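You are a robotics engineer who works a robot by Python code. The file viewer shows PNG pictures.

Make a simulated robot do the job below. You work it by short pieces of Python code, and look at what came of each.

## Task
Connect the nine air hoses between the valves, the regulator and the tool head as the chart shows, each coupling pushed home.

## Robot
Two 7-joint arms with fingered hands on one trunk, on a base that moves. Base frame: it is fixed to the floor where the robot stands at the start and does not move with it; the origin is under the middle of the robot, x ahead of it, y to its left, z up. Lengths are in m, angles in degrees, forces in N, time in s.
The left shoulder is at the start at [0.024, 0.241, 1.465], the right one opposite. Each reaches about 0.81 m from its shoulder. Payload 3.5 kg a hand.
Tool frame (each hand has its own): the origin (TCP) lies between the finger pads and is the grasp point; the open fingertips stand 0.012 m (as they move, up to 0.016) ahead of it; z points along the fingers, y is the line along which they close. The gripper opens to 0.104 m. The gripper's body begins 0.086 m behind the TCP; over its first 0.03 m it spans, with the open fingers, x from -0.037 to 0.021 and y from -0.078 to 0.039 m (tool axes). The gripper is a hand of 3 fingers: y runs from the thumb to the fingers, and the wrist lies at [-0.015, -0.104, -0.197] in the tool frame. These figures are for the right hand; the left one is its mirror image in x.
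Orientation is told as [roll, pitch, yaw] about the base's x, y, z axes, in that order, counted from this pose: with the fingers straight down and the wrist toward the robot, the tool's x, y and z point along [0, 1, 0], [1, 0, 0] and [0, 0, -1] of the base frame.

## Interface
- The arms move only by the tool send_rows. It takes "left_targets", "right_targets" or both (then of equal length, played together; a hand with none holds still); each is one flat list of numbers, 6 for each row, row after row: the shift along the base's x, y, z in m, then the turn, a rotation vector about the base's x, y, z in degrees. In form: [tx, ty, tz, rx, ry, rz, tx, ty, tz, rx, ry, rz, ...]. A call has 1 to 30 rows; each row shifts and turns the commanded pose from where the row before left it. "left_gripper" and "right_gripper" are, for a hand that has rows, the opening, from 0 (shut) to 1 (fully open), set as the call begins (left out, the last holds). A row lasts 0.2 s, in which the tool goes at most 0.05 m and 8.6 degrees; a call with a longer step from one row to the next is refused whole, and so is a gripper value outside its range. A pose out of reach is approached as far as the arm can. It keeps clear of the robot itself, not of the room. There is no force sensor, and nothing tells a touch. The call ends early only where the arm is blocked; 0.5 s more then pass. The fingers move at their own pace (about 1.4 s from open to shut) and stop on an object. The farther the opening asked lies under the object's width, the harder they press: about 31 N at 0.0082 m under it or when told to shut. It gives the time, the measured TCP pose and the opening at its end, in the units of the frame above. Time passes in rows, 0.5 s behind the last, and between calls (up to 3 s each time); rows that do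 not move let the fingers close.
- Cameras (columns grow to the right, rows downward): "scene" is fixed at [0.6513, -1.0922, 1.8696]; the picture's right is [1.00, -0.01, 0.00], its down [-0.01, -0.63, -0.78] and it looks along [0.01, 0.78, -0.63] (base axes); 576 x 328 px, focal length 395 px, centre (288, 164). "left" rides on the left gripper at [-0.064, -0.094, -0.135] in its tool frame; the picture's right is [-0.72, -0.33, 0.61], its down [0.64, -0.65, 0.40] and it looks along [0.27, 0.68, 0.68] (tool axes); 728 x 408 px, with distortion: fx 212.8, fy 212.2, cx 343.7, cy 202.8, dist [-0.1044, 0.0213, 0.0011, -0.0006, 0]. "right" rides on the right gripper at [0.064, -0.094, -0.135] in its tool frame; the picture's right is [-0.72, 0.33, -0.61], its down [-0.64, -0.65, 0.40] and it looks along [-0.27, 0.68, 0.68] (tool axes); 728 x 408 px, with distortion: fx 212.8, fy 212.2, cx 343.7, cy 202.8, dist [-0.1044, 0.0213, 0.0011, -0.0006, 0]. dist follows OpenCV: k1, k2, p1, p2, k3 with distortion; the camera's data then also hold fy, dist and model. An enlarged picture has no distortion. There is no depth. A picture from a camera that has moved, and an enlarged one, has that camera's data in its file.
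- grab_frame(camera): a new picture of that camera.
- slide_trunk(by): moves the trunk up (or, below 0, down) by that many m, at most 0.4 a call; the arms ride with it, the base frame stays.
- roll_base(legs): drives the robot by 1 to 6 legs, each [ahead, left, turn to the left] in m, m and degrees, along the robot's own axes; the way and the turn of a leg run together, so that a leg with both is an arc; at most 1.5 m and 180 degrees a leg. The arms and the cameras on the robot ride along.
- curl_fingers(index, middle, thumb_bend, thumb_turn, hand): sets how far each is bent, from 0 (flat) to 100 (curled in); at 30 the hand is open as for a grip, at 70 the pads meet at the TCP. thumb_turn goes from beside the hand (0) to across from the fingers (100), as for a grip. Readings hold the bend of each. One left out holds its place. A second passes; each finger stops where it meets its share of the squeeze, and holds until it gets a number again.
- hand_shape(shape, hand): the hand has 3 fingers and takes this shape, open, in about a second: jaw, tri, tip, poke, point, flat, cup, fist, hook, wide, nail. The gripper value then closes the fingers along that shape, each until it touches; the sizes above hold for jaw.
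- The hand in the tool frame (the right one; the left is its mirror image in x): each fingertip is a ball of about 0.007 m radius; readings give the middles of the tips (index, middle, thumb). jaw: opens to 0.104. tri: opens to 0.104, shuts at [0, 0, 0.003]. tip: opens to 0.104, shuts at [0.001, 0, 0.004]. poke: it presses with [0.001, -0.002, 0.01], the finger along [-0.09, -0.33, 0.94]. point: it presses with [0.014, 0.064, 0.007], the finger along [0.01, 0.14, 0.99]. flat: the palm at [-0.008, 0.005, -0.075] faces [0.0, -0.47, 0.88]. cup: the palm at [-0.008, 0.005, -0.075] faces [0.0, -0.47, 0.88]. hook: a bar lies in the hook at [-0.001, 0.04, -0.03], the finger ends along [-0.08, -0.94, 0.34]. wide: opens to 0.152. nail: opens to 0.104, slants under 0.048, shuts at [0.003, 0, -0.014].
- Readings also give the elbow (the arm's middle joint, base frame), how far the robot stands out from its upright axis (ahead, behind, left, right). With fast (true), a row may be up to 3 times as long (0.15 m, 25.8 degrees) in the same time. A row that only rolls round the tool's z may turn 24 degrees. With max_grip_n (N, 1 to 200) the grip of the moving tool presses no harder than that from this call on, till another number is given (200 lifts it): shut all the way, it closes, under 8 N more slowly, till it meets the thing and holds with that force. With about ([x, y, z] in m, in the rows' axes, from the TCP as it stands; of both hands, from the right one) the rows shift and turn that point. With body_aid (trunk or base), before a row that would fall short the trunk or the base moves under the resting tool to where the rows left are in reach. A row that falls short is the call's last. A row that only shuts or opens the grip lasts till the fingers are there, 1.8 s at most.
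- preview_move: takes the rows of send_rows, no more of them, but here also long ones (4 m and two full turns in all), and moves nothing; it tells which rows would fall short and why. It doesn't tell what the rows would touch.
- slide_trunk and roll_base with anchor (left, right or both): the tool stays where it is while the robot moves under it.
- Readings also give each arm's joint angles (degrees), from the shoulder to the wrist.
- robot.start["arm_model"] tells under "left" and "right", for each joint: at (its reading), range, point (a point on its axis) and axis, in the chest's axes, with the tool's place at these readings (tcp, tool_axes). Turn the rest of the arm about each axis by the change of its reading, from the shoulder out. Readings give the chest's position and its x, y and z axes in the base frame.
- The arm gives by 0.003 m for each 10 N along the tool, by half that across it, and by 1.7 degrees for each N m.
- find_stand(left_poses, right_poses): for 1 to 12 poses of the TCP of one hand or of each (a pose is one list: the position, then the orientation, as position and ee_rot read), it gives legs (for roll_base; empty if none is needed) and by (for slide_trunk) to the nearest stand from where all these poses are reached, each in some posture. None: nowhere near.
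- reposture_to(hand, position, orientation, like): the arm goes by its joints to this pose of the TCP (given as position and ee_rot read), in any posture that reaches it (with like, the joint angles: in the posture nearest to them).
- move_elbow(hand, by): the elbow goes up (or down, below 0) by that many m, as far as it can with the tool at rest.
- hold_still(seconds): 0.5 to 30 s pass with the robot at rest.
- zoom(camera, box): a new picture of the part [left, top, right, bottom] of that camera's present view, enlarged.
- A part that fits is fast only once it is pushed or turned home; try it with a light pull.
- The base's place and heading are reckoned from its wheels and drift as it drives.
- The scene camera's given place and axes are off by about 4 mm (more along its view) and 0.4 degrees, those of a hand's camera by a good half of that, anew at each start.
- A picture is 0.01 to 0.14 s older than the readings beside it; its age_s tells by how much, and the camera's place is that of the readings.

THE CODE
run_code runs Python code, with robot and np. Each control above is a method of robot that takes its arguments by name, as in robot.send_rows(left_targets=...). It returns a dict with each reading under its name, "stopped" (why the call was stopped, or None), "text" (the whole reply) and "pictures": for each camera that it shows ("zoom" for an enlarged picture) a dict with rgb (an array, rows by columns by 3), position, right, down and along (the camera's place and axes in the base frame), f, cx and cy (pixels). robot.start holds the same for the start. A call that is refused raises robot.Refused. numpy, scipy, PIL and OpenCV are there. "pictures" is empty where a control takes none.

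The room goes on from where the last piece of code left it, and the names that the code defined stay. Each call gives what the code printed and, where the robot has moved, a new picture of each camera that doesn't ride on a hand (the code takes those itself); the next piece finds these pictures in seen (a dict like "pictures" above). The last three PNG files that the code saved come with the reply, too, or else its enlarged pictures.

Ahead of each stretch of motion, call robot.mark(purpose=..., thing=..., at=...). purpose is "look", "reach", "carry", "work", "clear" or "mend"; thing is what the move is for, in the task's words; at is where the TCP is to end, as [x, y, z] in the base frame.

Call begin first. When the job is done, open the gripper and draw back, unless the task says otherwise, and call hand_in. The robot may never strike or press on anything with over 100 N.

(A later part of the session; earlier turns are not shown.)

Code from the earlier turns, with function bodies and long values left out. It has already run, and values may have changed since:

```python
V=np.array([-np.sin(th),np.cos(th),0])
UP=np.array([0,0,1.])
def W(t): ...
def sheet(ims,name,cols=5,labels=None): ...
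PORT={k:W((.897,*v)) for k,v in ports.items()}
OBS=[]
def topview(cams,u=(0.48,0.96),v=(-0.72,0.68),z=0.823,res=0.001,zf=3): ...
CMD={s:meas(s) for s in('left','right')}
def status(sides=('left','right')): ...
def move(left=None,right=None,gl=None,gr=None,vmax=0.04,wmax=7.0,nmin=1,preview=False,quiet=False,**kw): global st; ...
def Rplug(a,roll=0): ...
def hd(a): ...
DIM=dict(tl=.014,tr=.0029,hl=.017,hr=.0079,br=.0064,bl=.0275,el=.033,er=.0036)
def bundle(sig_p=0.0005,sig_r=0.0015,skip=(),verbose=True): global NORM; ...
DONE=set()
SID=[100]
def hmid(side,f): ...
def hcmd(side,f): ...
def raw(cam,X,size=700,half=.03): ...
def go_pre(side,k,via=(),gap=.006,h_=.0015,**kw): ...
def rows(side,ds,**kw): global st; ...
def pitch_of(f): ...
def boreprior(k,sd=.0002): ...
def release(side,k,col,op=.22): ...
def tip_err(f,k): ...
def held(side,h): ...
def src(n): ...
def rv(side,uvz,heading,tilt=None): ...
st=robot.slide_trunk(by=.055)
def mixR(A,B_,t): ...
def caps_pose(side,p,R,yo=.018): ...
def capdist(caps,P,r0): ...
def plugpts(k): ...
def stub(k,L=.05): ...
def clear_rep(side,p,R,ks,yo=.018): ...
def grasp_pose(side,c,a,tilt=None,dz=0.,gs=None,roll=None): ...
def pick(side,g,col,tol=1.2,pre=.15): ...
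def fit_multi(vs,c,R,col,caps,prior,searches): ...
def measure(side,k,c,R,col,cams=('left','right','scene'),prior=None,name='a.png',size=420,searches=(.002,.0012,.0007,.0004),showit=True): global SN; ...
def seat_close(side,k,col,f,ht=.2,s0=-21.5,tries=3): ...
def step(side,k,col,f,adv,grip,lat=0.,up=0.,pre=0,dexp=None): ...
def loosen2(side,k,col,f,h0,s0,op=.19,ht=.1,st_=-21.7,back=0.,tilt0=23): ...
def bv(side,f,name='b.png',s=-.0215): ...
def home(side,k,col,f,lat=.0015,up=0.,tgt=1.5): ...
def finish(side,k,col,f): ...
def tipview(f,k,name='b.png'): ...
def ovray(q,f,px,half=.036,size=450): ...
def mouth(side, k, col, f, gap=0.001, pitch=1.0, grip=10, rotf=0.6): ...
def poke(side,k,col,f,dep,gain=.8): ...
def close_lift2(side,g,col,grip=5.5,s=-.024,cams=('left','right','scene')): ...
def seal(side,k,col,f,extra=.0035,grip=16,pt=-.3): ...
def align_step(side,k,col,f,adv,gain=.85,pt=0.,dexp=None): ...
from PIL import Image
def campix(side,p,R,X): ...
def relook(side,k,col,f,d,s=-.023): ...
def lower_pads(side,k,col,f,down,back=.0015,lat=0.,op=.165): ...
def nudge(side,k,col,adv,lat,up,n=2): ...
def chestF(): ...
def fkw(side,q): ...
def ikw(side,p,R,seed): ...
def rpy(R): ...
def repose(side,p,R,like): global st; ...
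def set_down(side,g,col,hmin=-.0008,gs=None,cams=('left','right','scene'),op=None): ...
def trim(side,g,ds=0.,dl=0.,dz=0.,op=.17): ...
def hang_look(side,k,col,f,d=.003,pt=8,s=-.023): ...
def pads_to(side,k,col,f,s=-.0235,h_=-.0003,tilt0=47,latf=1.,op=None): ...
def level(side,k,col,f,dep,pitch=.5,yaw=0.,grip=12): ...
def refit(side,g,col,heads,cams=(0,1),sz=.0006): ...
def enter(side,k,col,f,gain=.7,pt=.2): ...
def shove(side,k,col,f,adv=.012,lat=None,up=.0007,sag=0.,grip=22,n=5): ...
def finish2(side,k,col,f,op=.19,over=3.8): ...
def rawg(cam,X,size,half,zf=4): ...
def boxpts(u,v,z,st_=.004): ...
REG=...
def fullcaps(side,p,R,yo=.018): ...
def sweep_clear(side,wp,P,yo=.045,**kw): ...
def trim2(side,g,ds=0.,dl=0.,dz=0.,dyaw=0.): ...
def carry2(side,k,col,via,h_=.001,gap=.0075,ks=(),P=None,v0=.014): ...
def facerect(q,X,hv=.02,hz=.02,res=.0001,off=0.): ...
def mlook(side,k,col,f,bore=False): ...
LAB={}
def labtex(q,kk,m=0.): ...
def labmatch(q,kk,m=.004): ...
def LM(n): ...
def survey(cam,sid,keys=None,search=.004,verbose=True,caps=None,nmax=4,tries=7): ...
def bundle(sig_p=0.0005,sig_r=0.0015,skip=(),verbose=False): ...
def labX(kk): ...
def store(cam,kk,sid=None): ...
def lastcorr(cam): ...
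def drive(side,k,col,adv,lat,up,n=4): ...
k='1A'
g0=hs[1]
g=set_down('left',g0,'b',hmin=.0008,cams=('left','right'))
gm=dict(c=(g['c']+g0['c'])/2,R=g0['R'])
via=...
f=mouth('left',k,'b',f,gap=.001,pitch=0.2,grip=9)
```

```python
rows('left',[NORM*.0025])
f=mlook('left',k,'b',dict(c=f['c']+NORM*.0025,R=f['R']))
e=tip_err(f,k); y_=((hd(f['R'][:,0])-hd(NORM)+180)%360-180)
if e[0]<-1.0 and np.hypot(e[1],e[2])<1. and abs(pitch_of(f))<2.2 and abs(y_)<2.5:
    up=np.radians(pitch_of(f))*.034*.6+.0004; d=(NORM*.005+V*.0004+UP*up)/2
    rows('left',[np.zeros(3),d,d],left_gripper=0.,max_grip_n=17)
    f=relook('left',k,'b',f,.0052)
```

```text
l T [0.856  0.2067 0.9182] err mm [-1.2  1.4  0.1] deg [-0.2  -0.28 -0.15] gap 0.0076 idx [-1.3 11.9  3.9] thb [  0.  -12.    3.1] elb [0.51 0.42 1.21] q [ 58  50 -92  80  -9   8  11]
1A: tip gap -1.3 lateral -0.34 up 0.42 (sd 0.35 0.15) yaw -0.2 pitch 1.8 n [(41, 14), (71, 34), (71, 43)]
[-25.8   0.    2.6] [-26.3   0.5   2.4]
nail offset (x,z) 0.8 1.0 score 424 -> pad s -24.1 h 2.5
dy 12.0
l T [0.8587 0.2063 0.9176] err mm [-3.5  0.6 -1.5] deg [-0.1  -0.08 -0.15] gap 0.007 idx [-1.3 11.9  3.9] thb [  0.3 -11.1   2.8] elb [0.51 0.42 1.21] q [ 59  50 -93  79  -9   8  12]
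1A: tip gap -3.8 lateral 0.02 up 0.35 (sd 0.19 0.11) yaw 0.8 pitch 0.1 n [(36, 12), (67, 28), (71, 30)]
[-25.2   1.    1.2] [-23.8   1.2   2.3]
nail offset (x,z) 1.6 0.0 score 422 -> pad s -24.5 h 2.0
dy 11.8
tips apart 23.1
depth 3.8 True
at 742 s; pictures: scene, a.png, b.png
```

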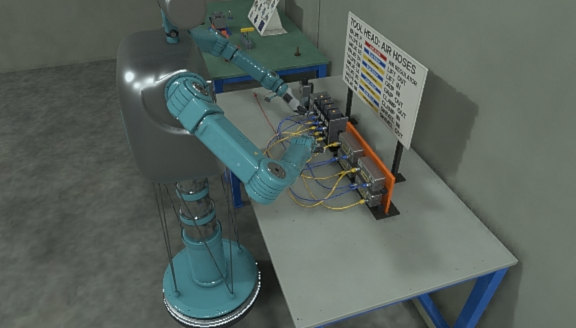

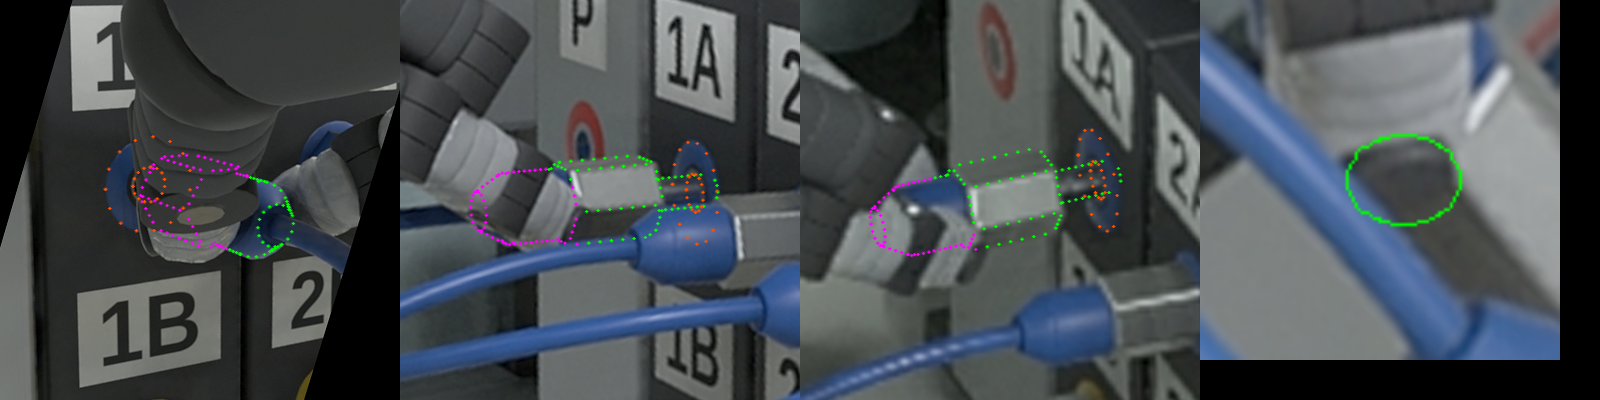

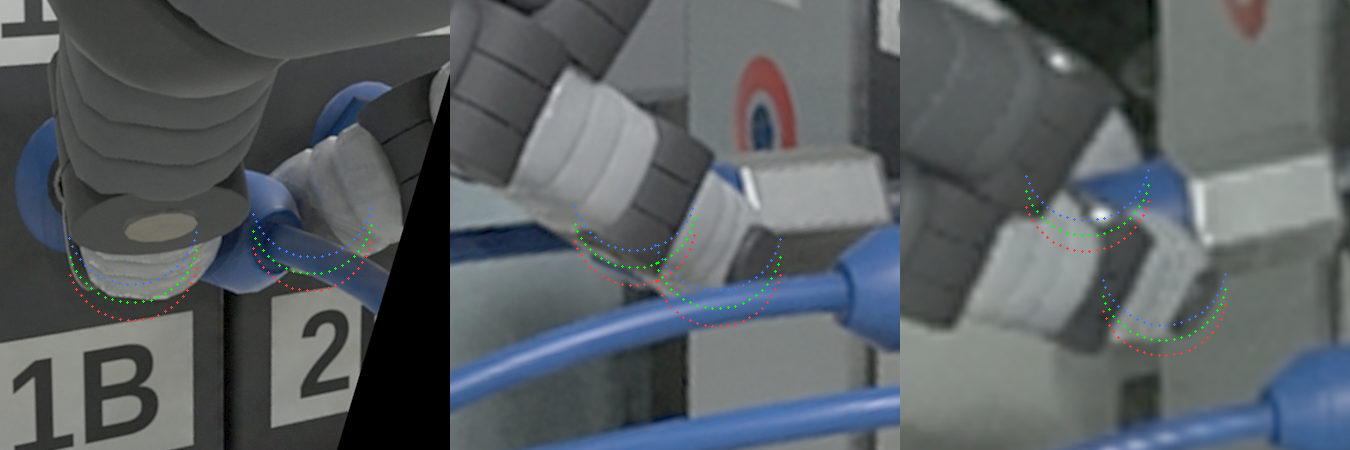

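```python
d=(NORM*.007+V*.0008+UP*.0004)/3
rows('left',[np.zeros(3),d,d,d],left_gripper=0.,max_grip_n=22)
f=relook('left',k,'b',f,.0088)
```

```text
l T [0.8633 0.2063 0.9194] err mm [-5.8 -0.1 -0.1] deg [-0.1  -0.08 -0.25] gap 0.0065 idx [-0.7 11.8  4.1] thb [  0.1 -10.4   2.8] elb [0.52 0.42 1.21] q [ 60  49 -94  78  -9   9  12]
1A: tip gap -8.0 lateral -0.08 up 0.21 (sd 0.21 0.13) yaw -0.8 pitch -0.6 n [(35, 11), (70, 31), (66, 29)]
[-25.   -0.5   2.3] [-21.    1.1   2.4]
nail offset (x,z) -0.2 0.4 score 435 -> pad s -24.4 h 1.8
dy 11.8
tips apart 22.3
depth 8.0 True
at 743 s; pictures: scene, a.png, b.png
```

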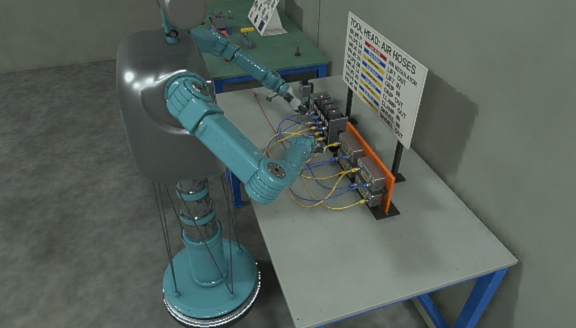

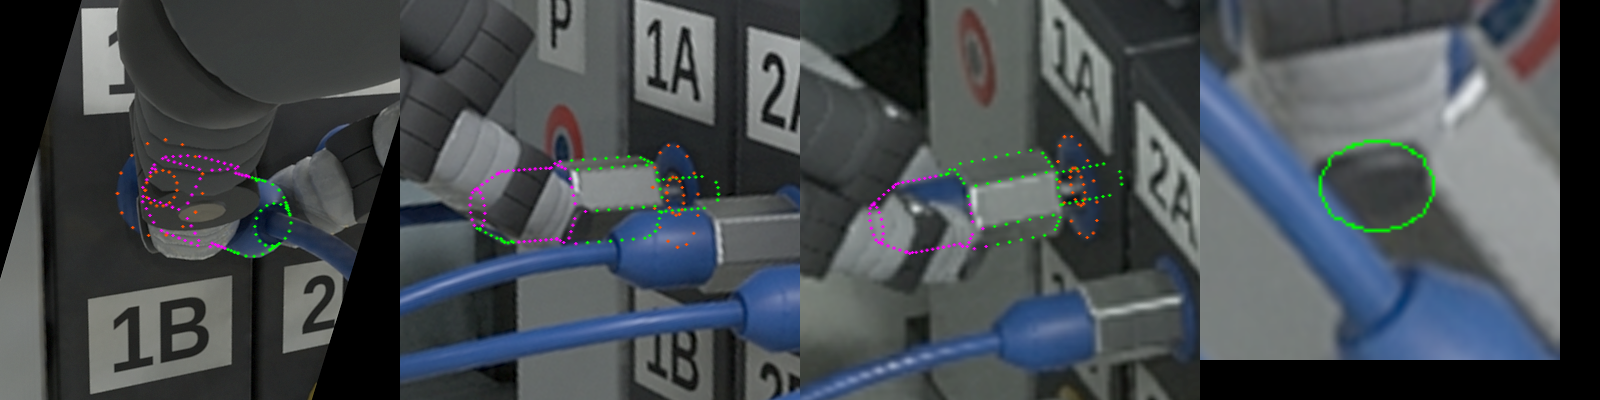

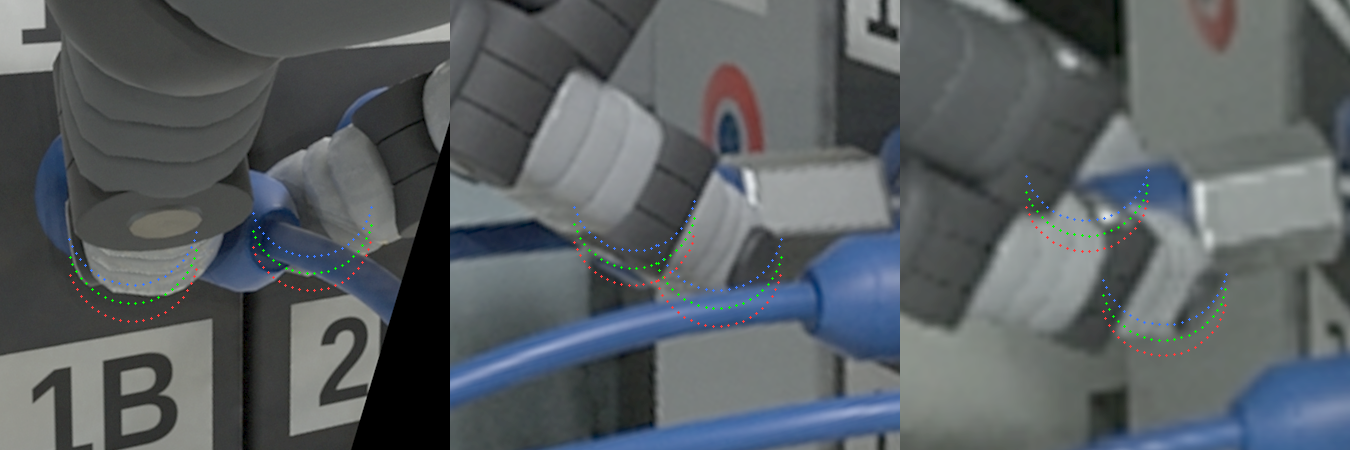

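```python
f=drive('left',k,'b',.0105,.0009,0.)
```

```text
l T [0.8707 0.2062 0.9177] err mm [-8.9 -1.  -1.8] deg [-0.3   0.22 -0.35] gap 0.0065 idx [-0.7 11.8  4.1] thb [ -1.9 -10.1   2.4] elb [0.52 0.42 1.21] q [ 61  48 -94  75  -9  11  13]
1A: tip gap -15.5 lateral 1.16 up 1.43 (sd 0.33 0.18) yaw 4.2 pitch 3.0 n [(31, 15), (70, 20), (68, 29)]
[-24.8   2.8   1. ] [-17.7   3.6   3.2]
nail offset (x,z) 0.4 -1.2 score 370 -> pad s -26.9 h 3.0
dy 11.8
tips apart 22.0
depth 15.5 True cmd+depth -2.2
at 745 s; pictures: scene, a.png, b.png
```

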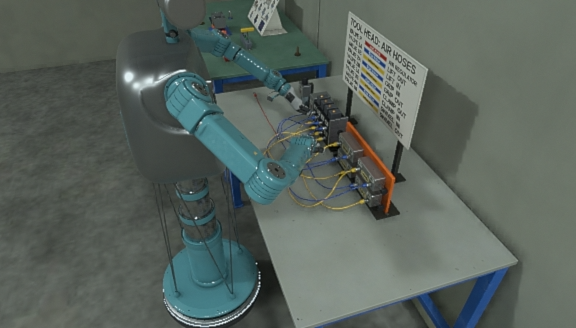

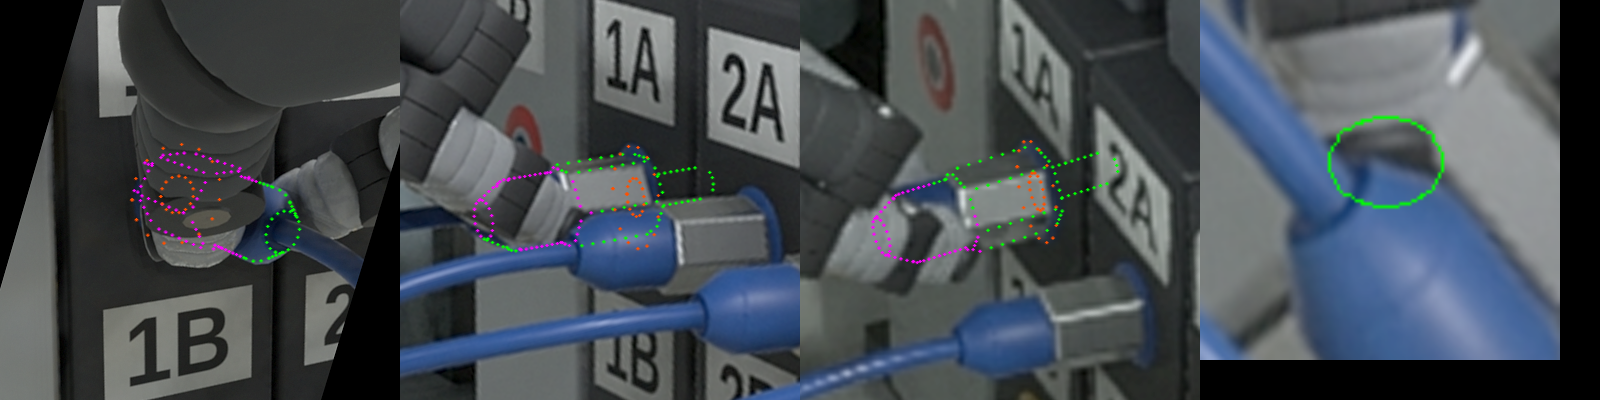

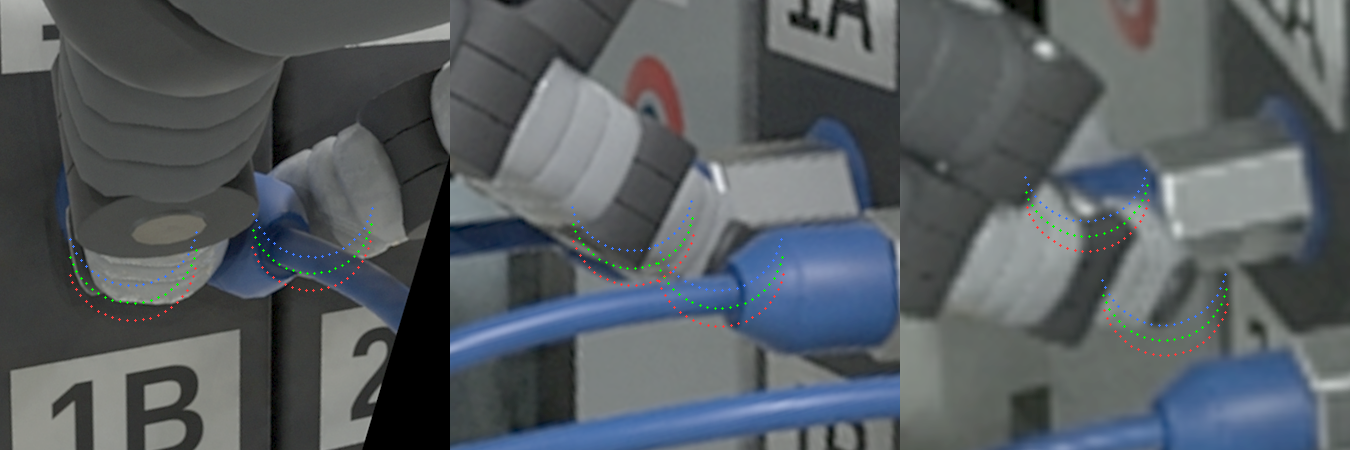

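```python
def homefit(side,k,col,roll,d=.0135):
    f=measure(side,k,PORT[k]+NORM*(d-DIM['tl']),Rplug(NORM,roll),col,prior=boreprior(k,.0003),searches=(.0008,.0005,.0004),size=450); print(hmid(side,f),hcmd(side,f)); return f
f=homefit('left',k,'b',0.)
sheet([np.clip(255*(raw(c_,PORT[kk]-NORM*.008,size=400,half=.016)/255.)**.7,0,255).astype(np.uint8) for c_ in('scene','right') for kk in('1A','2A')],'c.png',4)
```

```text
1A: tip gap -16.0 lateral -0.28 up 0.62 (sd 0.34 0.22) yaw -0.5 pitch 2.1 n [(26, 5), (68, 21), (70, 39)]
[-25.4   1.1   1.3] [-18.4   2.4   3.5]
at 745 s; pictures: a.png, c.png
```

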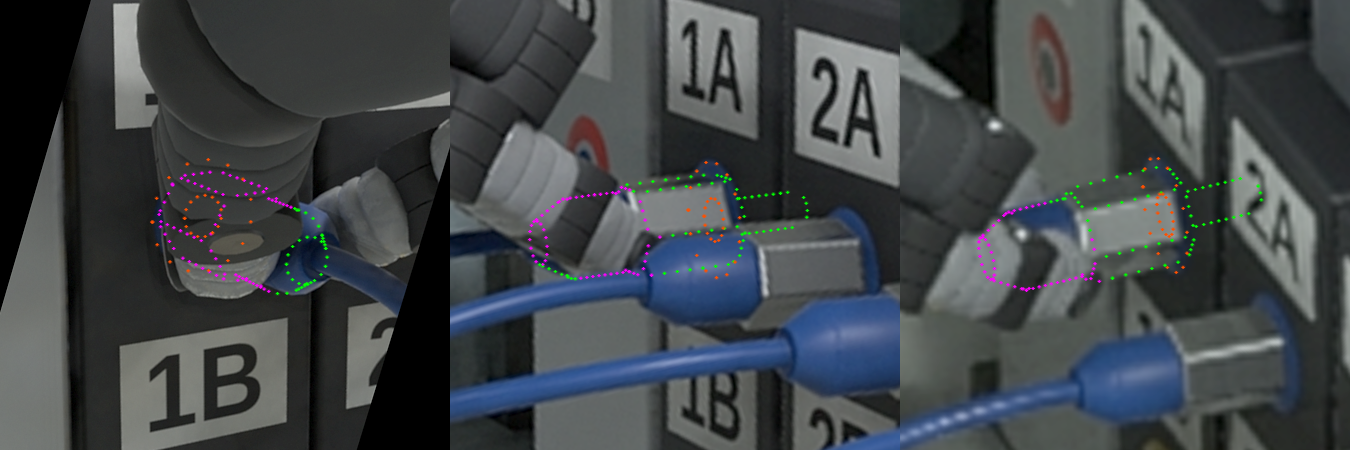

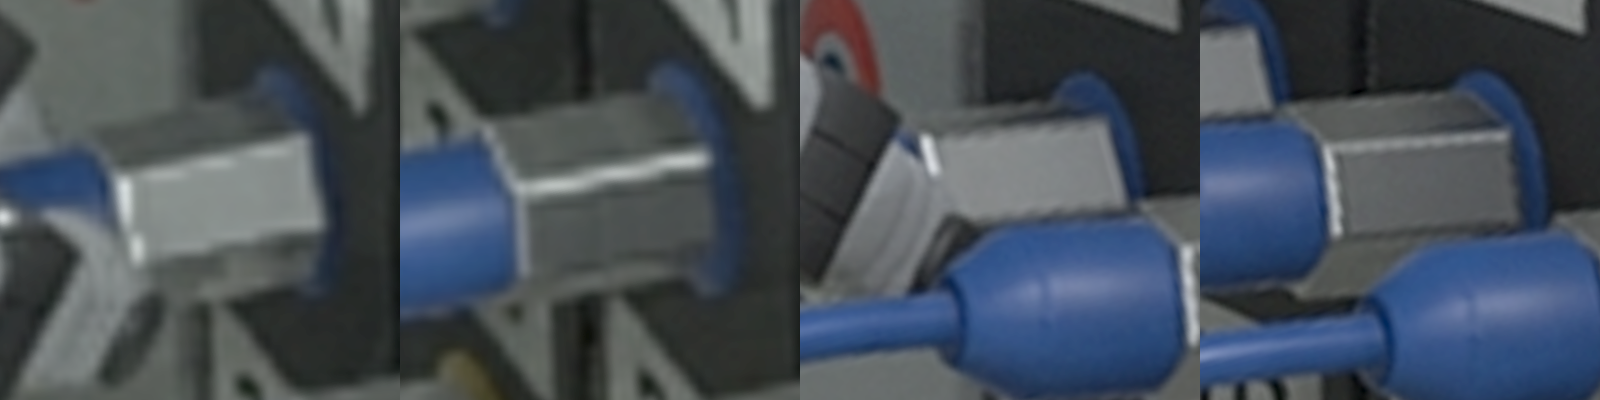

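```python
pc,Rc=CMD['left']
move(left=[(pc-NORM*.011-V*.0018-UP*.0008,Rc)],gl=0,vmax=.004,max_grip_n=14)
f=homefit('left',k,'b',0.); bv('left',f,s=-.023)
sheet([np.clip(255*(raw(c_,PORT[kk]-NORM*.008,size=400,half=.016)/255.)**.7,0,255).astype(np.uint8) for c_ in('scene','right') for kk in('1A','2A')],'c.png',4)
```

```text
l T [0.8682 0.2072 0.9192] err mm [-0.5  1.7  0.5] deg [-0.1  -0.28 -0.05] gap 0.0064 idx [ 0.  11.   3.9] thb [  2.1 -10.6   3. ] elb [0.51 0.42 1.21] q [ 60  49 -93  77  -9   9  12]
1A: tip gap -13.4 lateral -0.18 up -0.10 (sd 0.31 0.18) yaw -1.1 pitch -1.1 n [(50, 20), (70, 28), (68, 38)]
[-25.5   1.    1.7] [-27.   -0.    1.4]
dy 11.8
at 746 s; pictures: scene, a.png, b.png, c.png
```

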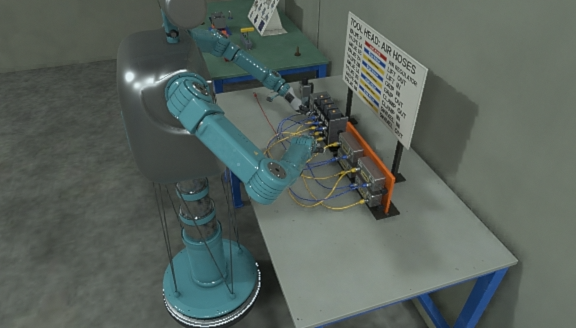

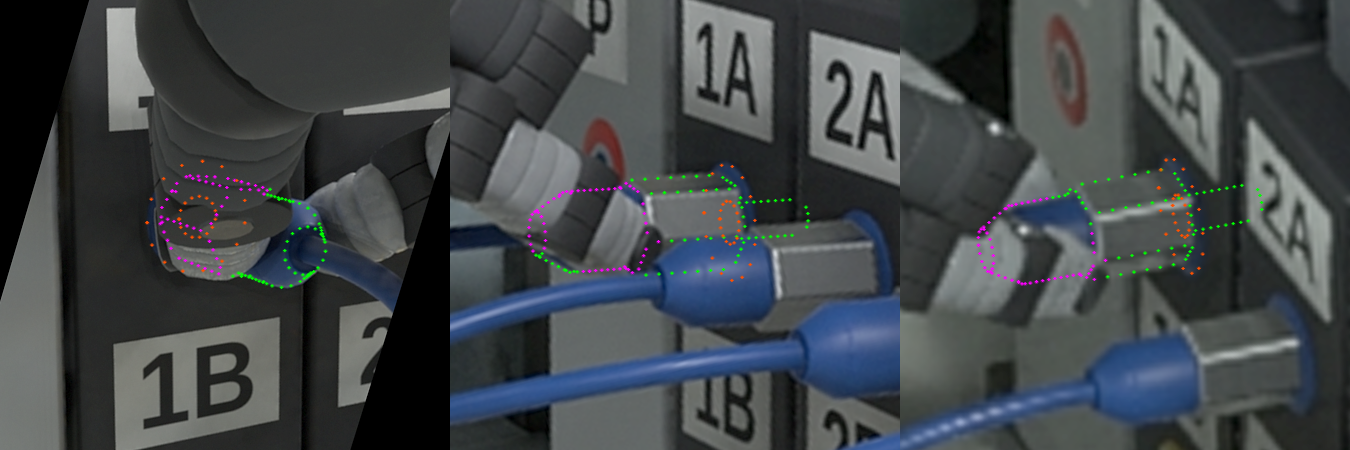

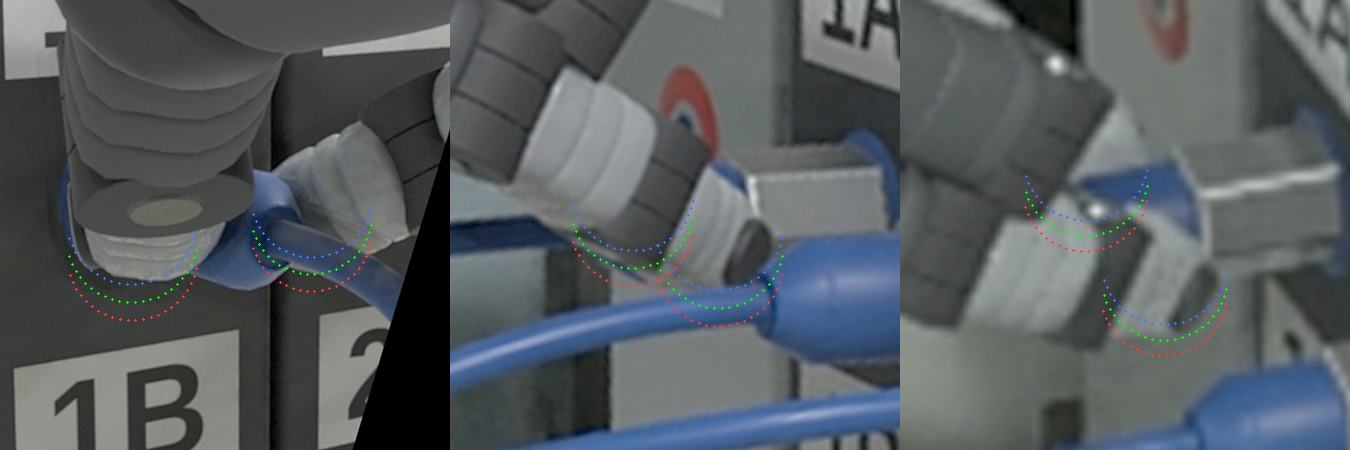

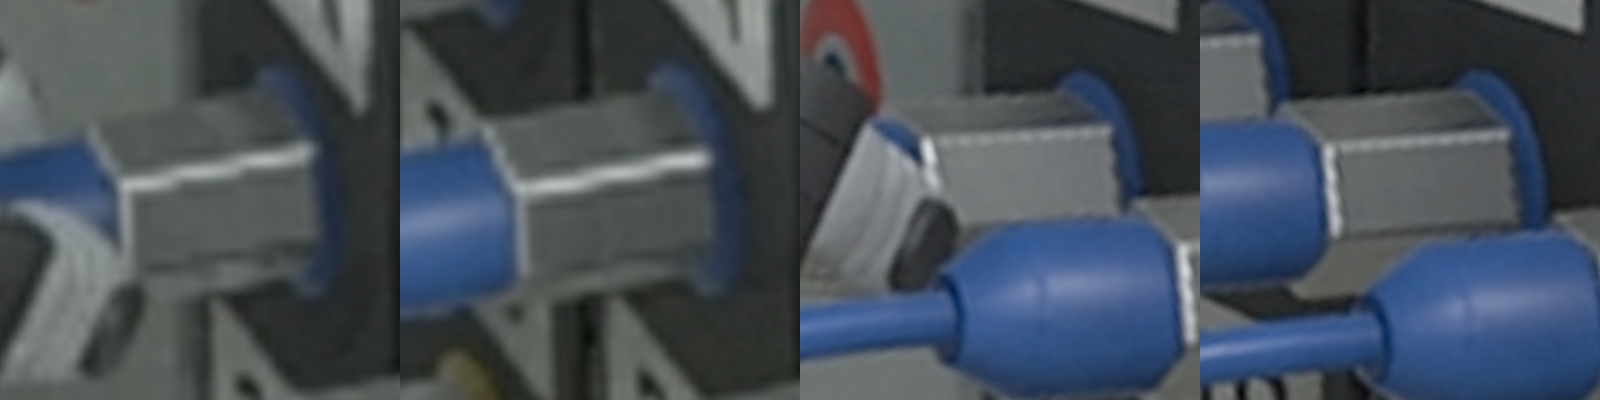

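```python
DONE.add('1A'); w=release('left',k,'b',op=.19)
XR=W((.72,.36,.85))
sheet([rawg(c_,XR,780,.2,z_) for c_,z_ in(('scene',3),('right',2.2))],'c.png',2)
pc,Rc=CMD['left']
via=[(pc+UP*.02-NORM*.012+V*.002,Rc),rv('left',(.81,.24,.98),4,48),rv('left',(.745,.36,.96),8,25),rv('left',(.732,.388,.87),5,15),rv('left',(.732,.388,.8305),5,15)]
r=move(left=via+[rv('left',(.54,.44,.8305),5,15)],vmax=.03,preview=True)
for kk in ('P','AIR'):
    wp=go_pre('left',kk,gap=-.022); q,e,pts=ikw('left',*wp[-1],st['left_joint angles']); print(kk,q.round(),round(e,5))
```

```text
19 rows; every row is in reach
left fingertips at the last pose, as now bent (base frame): [[0.391, 0.565, 0.825], [0.378, 0.584, 0.879], [0.377, 0.598, 0.827]]
P [ 55.  50. -84.  69. -18.  19.  17.] 0.0
AIR [ 55.  44. -76.  27. -17.  56.   7.] 0.0
at 747 s; pictures: scene, c.png
```

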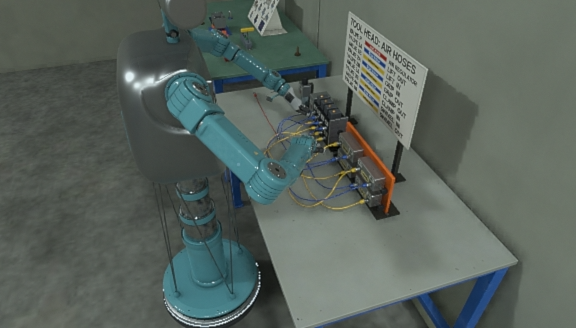

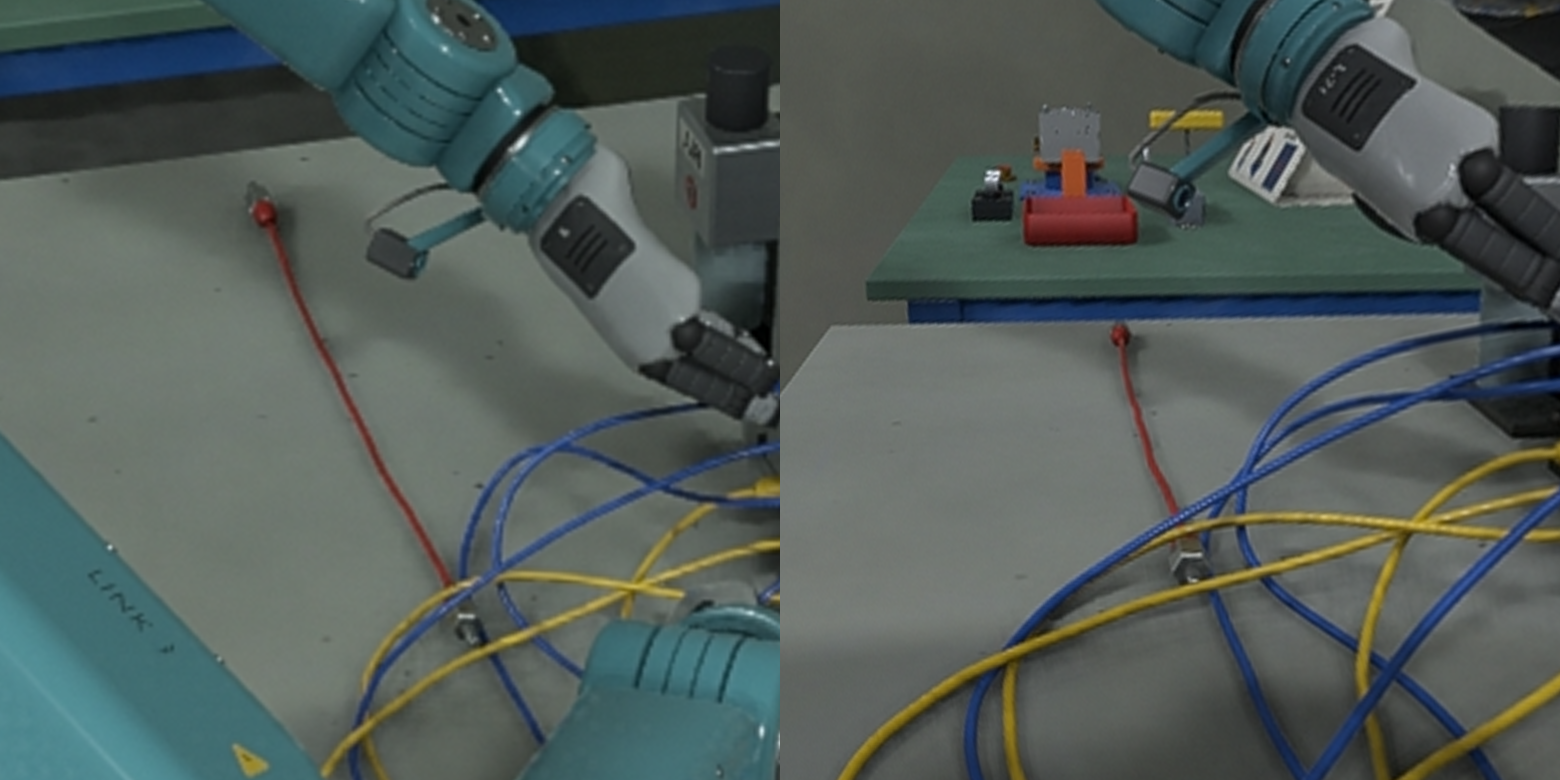

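```python
import inspect
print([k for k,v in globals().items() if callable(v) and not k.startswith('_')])
print(DONE)
print(status() if True else None)
for v_ in via: print(v_)
from PIL import Image
for c in ['scene','left','right']:
    r=robot.grab_frame(camera=c)
    Image.fromarray(r['pictures'][c]['rgb']).save(f'/tmp/{c}.png')
```

```text
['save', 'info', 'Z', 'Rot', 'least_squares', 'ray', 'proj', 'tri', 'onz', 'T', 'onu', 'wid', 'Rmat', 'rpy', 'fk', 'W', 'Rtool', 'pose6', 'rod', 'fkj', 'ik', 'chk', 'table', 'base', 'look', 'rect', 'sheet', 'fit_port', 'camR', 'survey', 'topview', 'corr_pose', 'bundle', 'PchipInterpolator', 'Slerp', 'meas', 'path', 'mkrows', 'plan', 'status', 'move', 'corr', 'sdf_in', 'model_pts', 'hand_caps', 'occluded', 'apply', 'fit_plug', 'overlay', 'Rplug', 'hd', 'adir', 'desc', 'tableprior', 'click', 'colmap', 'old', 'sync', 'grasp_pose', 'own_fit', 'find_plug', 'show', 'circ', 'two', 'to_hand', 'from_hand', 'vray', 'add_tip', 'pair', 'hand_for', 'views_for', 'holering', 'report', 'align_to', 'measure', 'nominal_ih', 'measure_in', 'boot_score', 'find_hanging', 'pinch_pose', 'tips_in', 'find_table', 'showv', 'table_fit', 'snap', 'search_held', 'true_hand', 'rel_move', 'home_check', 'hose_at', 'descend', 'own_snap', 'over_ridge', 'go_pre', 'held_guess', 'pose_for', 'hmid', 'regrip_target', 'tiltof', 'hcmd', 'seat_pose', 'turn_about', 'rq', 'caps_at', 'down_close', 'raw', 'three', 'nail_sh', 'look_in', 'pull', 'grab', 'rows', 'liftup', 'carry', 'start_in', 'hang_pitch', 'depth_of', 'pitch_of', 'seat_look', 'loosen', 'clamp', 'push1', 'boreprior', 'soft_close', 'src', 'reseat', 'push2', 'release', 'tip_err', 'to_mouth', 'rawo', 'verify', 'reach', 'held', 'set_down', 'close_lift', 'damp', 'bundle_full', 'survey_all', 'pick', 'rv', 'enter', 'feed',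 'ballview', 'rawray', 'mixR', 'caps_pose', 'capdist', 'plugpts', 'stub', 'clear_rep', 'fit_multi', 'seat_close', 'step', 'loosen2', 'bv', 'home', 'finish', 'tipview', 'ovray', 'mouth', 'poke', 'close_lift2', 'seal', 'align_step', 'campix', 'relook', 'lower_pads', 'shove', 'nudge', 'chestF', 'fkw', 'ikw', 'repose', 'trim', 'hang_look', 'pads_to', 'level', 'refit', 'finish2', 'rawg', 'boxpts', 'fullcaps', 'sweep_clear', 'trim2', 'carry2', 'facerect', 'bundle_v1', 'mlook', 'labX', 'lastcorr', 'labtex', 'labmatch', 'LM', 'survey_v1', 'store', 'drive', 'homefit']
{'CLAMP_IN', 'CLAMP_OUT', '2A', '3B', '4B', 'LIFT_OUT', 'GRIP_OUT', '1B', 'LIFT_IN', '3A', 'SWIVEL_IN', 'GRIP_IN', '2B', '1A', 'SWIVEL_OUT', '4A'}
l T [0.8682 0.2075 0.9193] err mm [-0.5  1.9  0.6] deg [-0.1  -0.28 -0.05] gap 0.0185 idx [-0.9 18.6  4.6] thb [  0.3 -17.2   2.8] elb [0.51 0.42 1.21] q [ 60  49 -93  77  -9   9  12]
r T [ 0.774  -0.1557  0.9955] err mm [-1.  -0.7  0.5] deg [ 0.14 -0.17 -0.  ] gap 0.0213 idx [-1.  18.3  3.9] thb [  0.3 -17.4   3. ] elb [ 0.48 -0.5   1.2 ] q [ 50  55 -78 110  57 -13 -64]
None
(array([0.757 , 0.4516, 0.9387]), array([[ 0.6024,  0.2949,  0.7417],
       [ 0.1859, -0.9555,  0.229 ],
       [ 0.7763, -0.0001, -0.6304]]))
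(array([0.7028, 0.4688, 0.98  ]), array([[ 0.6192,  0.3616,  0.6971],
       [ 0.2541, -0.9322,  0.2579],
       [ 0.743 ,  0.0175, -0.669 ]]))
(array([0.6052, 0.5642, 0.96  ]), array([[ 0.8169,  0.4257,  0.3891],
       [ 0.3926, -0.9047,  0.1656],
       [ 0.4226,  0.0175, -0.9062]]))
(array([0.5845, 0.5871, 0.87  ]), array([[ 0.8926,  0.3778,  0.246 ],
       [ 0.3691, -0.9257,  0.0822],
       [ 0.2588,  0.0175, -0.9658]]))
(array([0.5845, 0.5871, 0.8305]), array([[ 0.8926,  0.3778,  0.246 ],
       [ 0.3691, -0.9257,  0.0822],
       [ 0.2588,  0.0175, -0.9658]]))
at 747 s; pictures: scene.png, left.png, right.png
```

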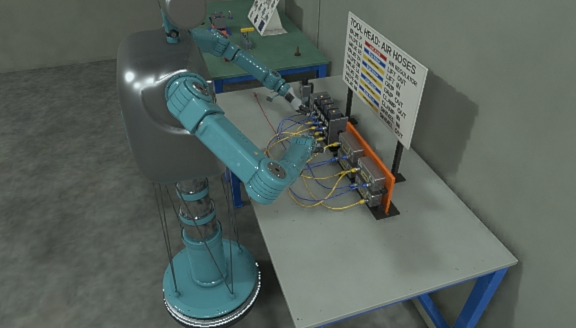

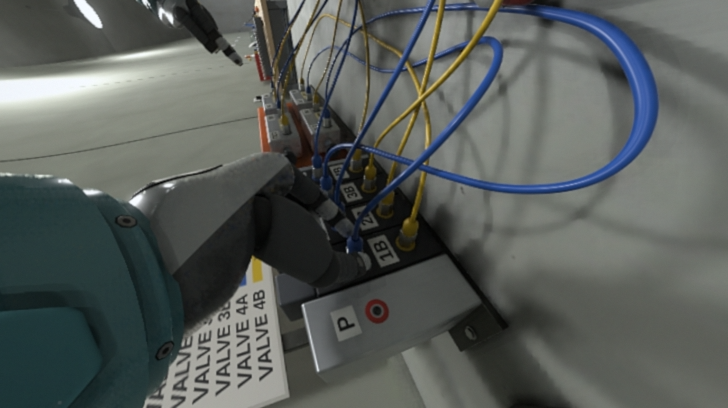

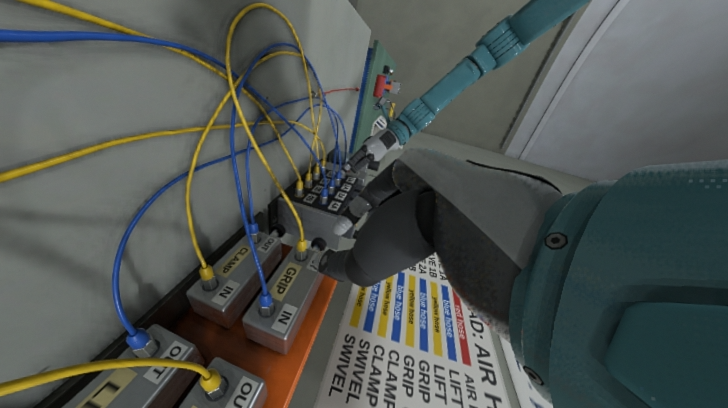

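```python
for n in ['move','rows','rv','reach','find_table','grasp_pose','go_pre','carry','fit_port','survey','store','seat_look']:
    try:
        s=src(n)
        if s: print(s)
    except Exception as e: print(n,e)
o=topview(['scene','right'],u=(0.48,0.96),v=(0.05,0.68),z=0.823,res=0.0008)
Image.fromarray(np.hstack(o)).save('/tmp/top.png')
```

```text
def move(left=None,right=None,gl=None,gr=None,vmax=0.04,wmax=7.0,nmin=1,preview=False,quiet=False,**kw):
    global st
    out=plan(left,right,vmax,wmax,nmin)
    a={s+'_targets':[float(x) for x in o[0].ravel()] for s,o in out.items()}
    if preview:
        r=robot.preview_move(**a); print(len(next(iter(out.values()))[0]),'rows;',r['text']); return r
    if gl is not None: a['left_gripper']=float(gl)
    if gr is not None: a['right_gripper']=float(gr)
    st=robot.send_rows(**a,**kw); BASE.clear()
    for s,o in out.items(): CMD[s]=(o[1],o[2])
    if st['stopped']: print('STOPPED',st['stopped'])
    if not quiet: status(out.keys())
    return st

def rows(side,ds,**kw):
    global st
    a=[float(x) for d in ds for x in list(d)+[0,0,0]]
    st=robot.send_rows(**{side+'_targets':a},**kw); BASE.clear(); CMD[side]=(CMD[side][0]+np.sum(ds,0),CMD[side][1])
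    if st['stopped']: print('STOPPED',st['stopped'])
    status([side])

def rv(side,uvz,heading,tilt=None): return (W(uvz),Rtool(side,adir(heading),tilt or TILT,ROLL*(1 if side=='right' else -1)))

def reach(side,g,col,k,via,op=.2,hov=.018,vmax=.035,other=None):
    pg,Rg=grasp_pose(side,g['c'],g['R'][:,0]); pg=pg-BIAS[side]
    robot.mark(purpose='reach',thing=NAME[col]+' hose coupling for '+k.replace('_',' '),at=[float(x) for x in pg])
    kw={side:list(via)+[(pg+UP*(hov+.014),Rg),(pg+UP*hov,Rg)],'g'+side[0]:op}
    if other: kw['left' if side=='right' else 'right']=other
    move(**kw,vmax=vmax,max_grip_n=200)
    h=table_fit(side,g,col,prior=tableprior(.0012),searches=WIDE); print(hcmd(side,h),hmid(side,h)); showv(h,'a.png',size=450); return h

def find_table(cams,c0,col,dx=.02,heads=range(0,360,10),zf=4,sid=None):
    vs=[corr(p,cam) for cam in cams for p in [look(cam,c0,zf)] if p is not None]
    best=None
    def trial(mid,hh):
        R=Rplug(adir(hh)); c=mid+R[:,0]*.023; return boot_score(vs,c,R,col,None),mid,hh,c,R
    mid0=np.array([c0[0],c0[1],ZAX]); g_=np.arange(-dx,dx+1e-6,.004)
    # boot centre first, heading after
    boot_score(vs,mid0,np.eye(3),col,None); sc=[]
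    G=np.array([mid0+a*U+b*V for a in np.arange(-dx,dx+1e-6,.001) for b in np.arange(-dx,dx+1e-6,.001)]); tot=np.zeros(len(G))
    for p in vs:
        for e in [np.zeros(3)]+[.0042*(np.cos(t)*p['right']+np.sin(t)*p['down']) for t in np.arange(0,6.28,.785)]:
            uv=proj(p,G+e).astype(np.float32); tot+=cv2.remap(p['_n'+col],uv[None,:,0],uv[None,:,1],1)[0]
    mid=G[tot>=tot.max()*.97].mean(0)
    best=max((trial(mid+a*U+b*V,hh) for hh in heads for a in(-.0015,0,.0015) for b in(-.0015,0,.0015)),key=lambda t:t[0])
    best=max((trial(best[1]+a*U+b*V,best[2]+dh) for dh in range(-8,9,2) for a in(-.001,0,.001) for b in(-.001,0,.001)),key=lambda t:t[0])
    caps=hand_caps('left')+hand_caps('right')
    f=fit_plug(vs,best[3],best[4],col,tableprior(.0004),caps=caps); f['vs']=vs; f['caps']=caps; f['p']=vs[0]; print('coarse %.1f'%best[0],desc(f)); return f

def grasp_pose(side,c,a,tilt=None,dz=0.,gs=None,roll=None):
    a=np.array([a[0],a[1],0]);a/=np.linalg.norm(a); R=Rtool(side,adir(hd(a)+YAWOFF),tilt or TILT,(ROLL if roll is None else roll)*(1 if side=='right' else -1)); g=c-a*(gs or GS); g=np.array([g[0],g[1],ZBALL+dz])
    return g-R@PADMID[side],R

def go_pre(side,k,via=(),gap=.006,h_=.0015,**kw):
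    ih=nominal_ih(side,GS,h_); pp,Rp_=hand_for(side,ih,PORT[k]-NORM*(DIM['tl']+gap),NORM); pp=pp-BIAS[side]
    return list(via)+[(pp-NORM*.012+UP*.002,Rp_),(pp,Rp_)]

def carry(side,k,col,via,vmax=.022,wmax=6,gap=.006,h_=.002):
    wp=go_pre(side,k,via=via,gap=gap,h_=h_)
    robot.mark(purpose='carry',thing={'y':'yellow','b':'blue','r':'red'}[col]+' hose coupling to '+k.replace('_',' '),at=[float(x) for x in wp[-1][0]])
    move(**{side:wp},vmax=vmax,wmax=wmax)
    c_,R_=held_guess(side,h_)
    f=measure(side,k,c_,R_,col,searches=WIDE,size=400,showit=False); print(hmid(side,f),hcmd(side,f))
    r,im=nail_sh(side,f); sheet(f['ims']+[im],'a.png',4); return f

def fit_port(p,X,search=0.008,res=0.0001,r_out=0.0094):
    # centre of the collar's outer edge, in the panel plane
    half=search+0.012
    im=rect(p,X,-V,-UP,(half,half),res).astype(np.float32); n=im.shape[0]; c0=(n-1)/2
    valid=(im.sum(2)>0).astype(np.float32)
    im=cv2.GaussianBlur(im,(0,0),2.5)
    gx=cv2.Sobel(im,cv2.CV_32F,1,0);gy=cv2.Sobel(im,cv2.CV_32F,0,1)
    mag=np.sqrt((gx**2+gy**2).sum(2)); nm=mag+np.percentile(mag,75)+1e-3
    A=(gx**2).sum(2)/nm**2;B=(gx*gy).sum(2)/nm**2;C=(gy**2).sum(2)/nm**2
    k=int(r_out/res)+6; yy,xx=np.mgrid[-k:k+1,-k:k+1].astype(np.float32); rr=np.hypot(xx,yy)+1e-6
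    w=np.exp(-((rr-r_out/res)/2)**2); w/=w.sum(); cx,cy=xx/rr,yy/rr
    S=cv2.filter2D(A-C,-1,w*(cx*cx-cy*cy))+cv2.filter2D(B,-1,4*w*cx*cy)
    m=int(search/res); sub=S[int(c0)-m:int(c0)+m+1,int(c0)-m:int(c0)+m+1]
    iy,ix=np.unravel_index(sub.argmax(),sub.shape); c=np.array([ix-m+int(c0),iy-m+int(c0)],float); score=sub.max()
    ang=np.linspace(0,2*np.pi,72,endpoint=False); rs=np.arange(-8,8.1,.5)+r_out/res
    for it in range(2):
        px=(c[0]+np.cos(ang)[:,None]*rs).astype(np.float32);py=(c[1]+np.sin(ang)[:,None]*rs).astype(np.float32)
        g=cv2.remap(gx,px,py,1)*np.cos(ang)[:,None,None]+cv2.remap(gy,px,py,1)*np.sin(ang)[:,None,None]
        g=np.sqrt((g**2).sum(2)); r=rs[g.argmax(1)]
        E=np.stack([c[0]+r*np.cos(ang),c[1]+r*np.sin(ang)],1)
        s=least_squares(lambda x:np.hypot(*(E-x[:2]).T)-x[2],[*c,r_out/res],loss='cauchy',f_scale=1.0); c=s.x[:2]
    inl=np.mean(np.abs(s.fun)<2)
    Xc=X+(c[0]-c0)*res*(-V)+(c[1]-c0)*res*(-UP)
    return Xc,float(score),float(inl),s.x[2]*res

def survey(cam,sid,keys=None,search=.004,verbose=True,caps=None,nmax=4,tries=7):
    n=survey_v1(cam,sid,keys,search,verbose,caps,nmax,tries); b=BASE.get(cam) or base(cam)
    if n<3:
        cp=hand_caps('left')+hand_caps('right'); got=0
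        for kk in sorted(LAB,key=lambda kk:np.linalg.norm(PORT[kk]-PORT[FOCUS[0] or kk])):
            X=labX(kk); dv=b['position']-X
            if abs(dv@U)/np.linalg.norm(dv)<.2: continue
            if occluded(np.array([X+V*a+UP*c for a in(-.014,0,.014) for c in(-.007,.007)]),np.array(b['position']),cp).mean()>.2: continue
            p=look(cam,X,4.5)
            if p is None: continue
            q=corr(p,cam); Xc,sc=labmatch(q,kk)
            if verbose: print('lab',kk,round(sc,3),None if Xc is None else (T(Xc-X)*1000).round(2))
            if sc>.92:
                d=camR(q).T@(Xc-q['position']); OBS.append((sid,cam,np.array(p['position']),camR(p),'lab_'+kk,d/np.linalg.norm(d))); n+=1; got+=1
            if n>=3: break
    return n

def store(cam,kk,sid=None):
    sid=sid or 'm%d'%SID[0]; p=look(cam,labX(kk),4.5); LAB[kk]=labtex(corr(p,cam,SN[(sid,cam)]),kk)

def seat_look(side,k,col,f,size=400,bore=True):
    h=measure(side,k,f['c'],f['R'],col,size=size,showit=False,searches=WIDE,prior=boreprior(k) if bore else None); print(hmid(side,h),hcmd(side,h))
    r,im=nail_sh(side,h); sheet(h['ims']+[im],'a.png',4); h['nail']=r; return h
at 747 s; pictures: top.png
```

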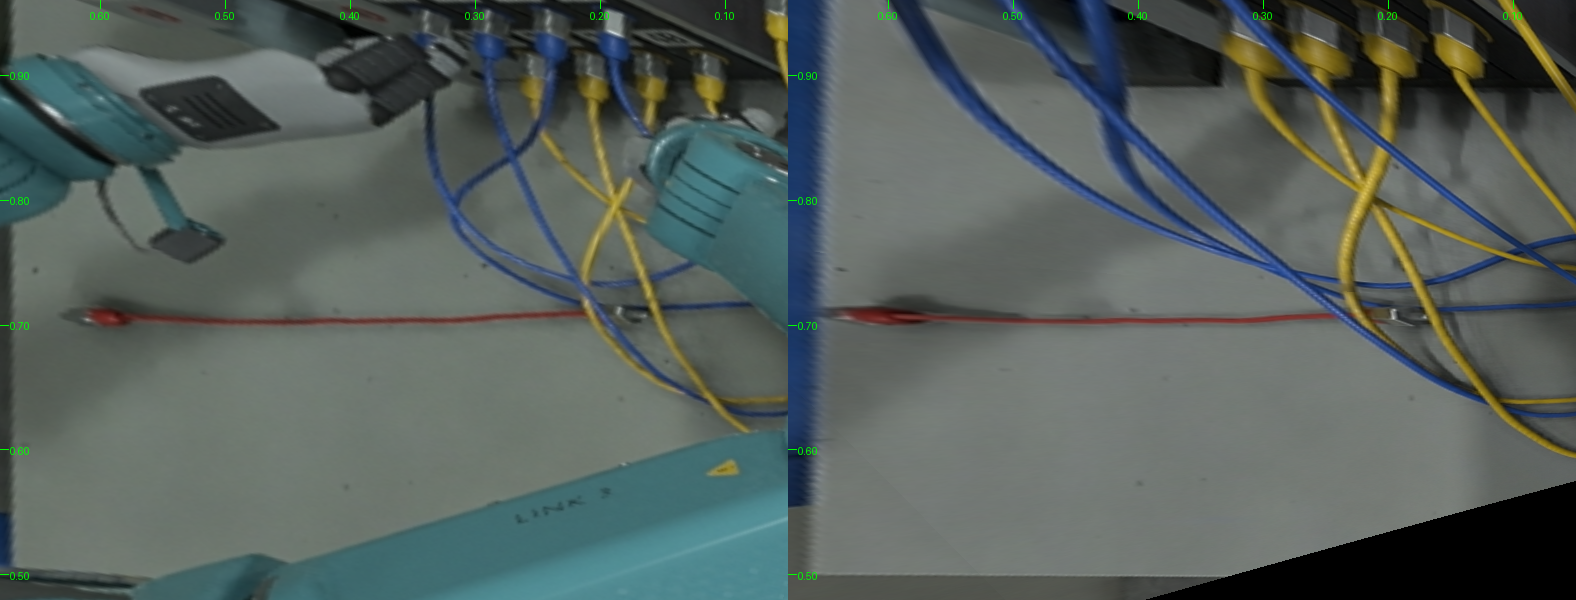

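```python
robot.mark(purpose='reach',thing='red hose',at=[float(x) for x in via[-1][0]])
r=move(left=via[:-1]+[(via[-1][0]+UP*.008,via[-1][1])],vmax=.022,wmax=5,preview=True)
if 'fall short' not in r['text']:
    move(left=via[:-1]+[(via[-1][0]+UP*.008,via[-1][1])],vmax=.022,wmax=5)
    for c in ['left','right']:
        r=robot.grab_frame(camera=c)
        Image.fromarray(r['pictures'][c]['rgb']).save(f'/tmp/{c}.png')
    o=topview(['scene','left'],u=(0.48,0.96),v=(0.05,0.68),z=0.823,res=0.0008)
    Image.fromarray(np.hstack(o)).save('/tmp/top.png')
```

```text
17 rows; every row is in reach
left fingertips at the last pose, as now bent (base frame): [[0.59, 0.572, 0.833], [0.576, 0.591, 0.887], [0.576, 0.605, 0.835]]
l T [0.7281 0.3888 0.837 ] err mm [-3.9  0.8 -1.5] deg [-0.18 -0.22  0.1 ] gap 0.0184 idx [-0.6 18.3  3.7] thb [  0.3 -17.2   2.8] elb [0.49 0.45 1.23] q [  67   56 -118   56  -11   45   39]
at 751 s; pictures: scene, left.png, right.png, top.png
```

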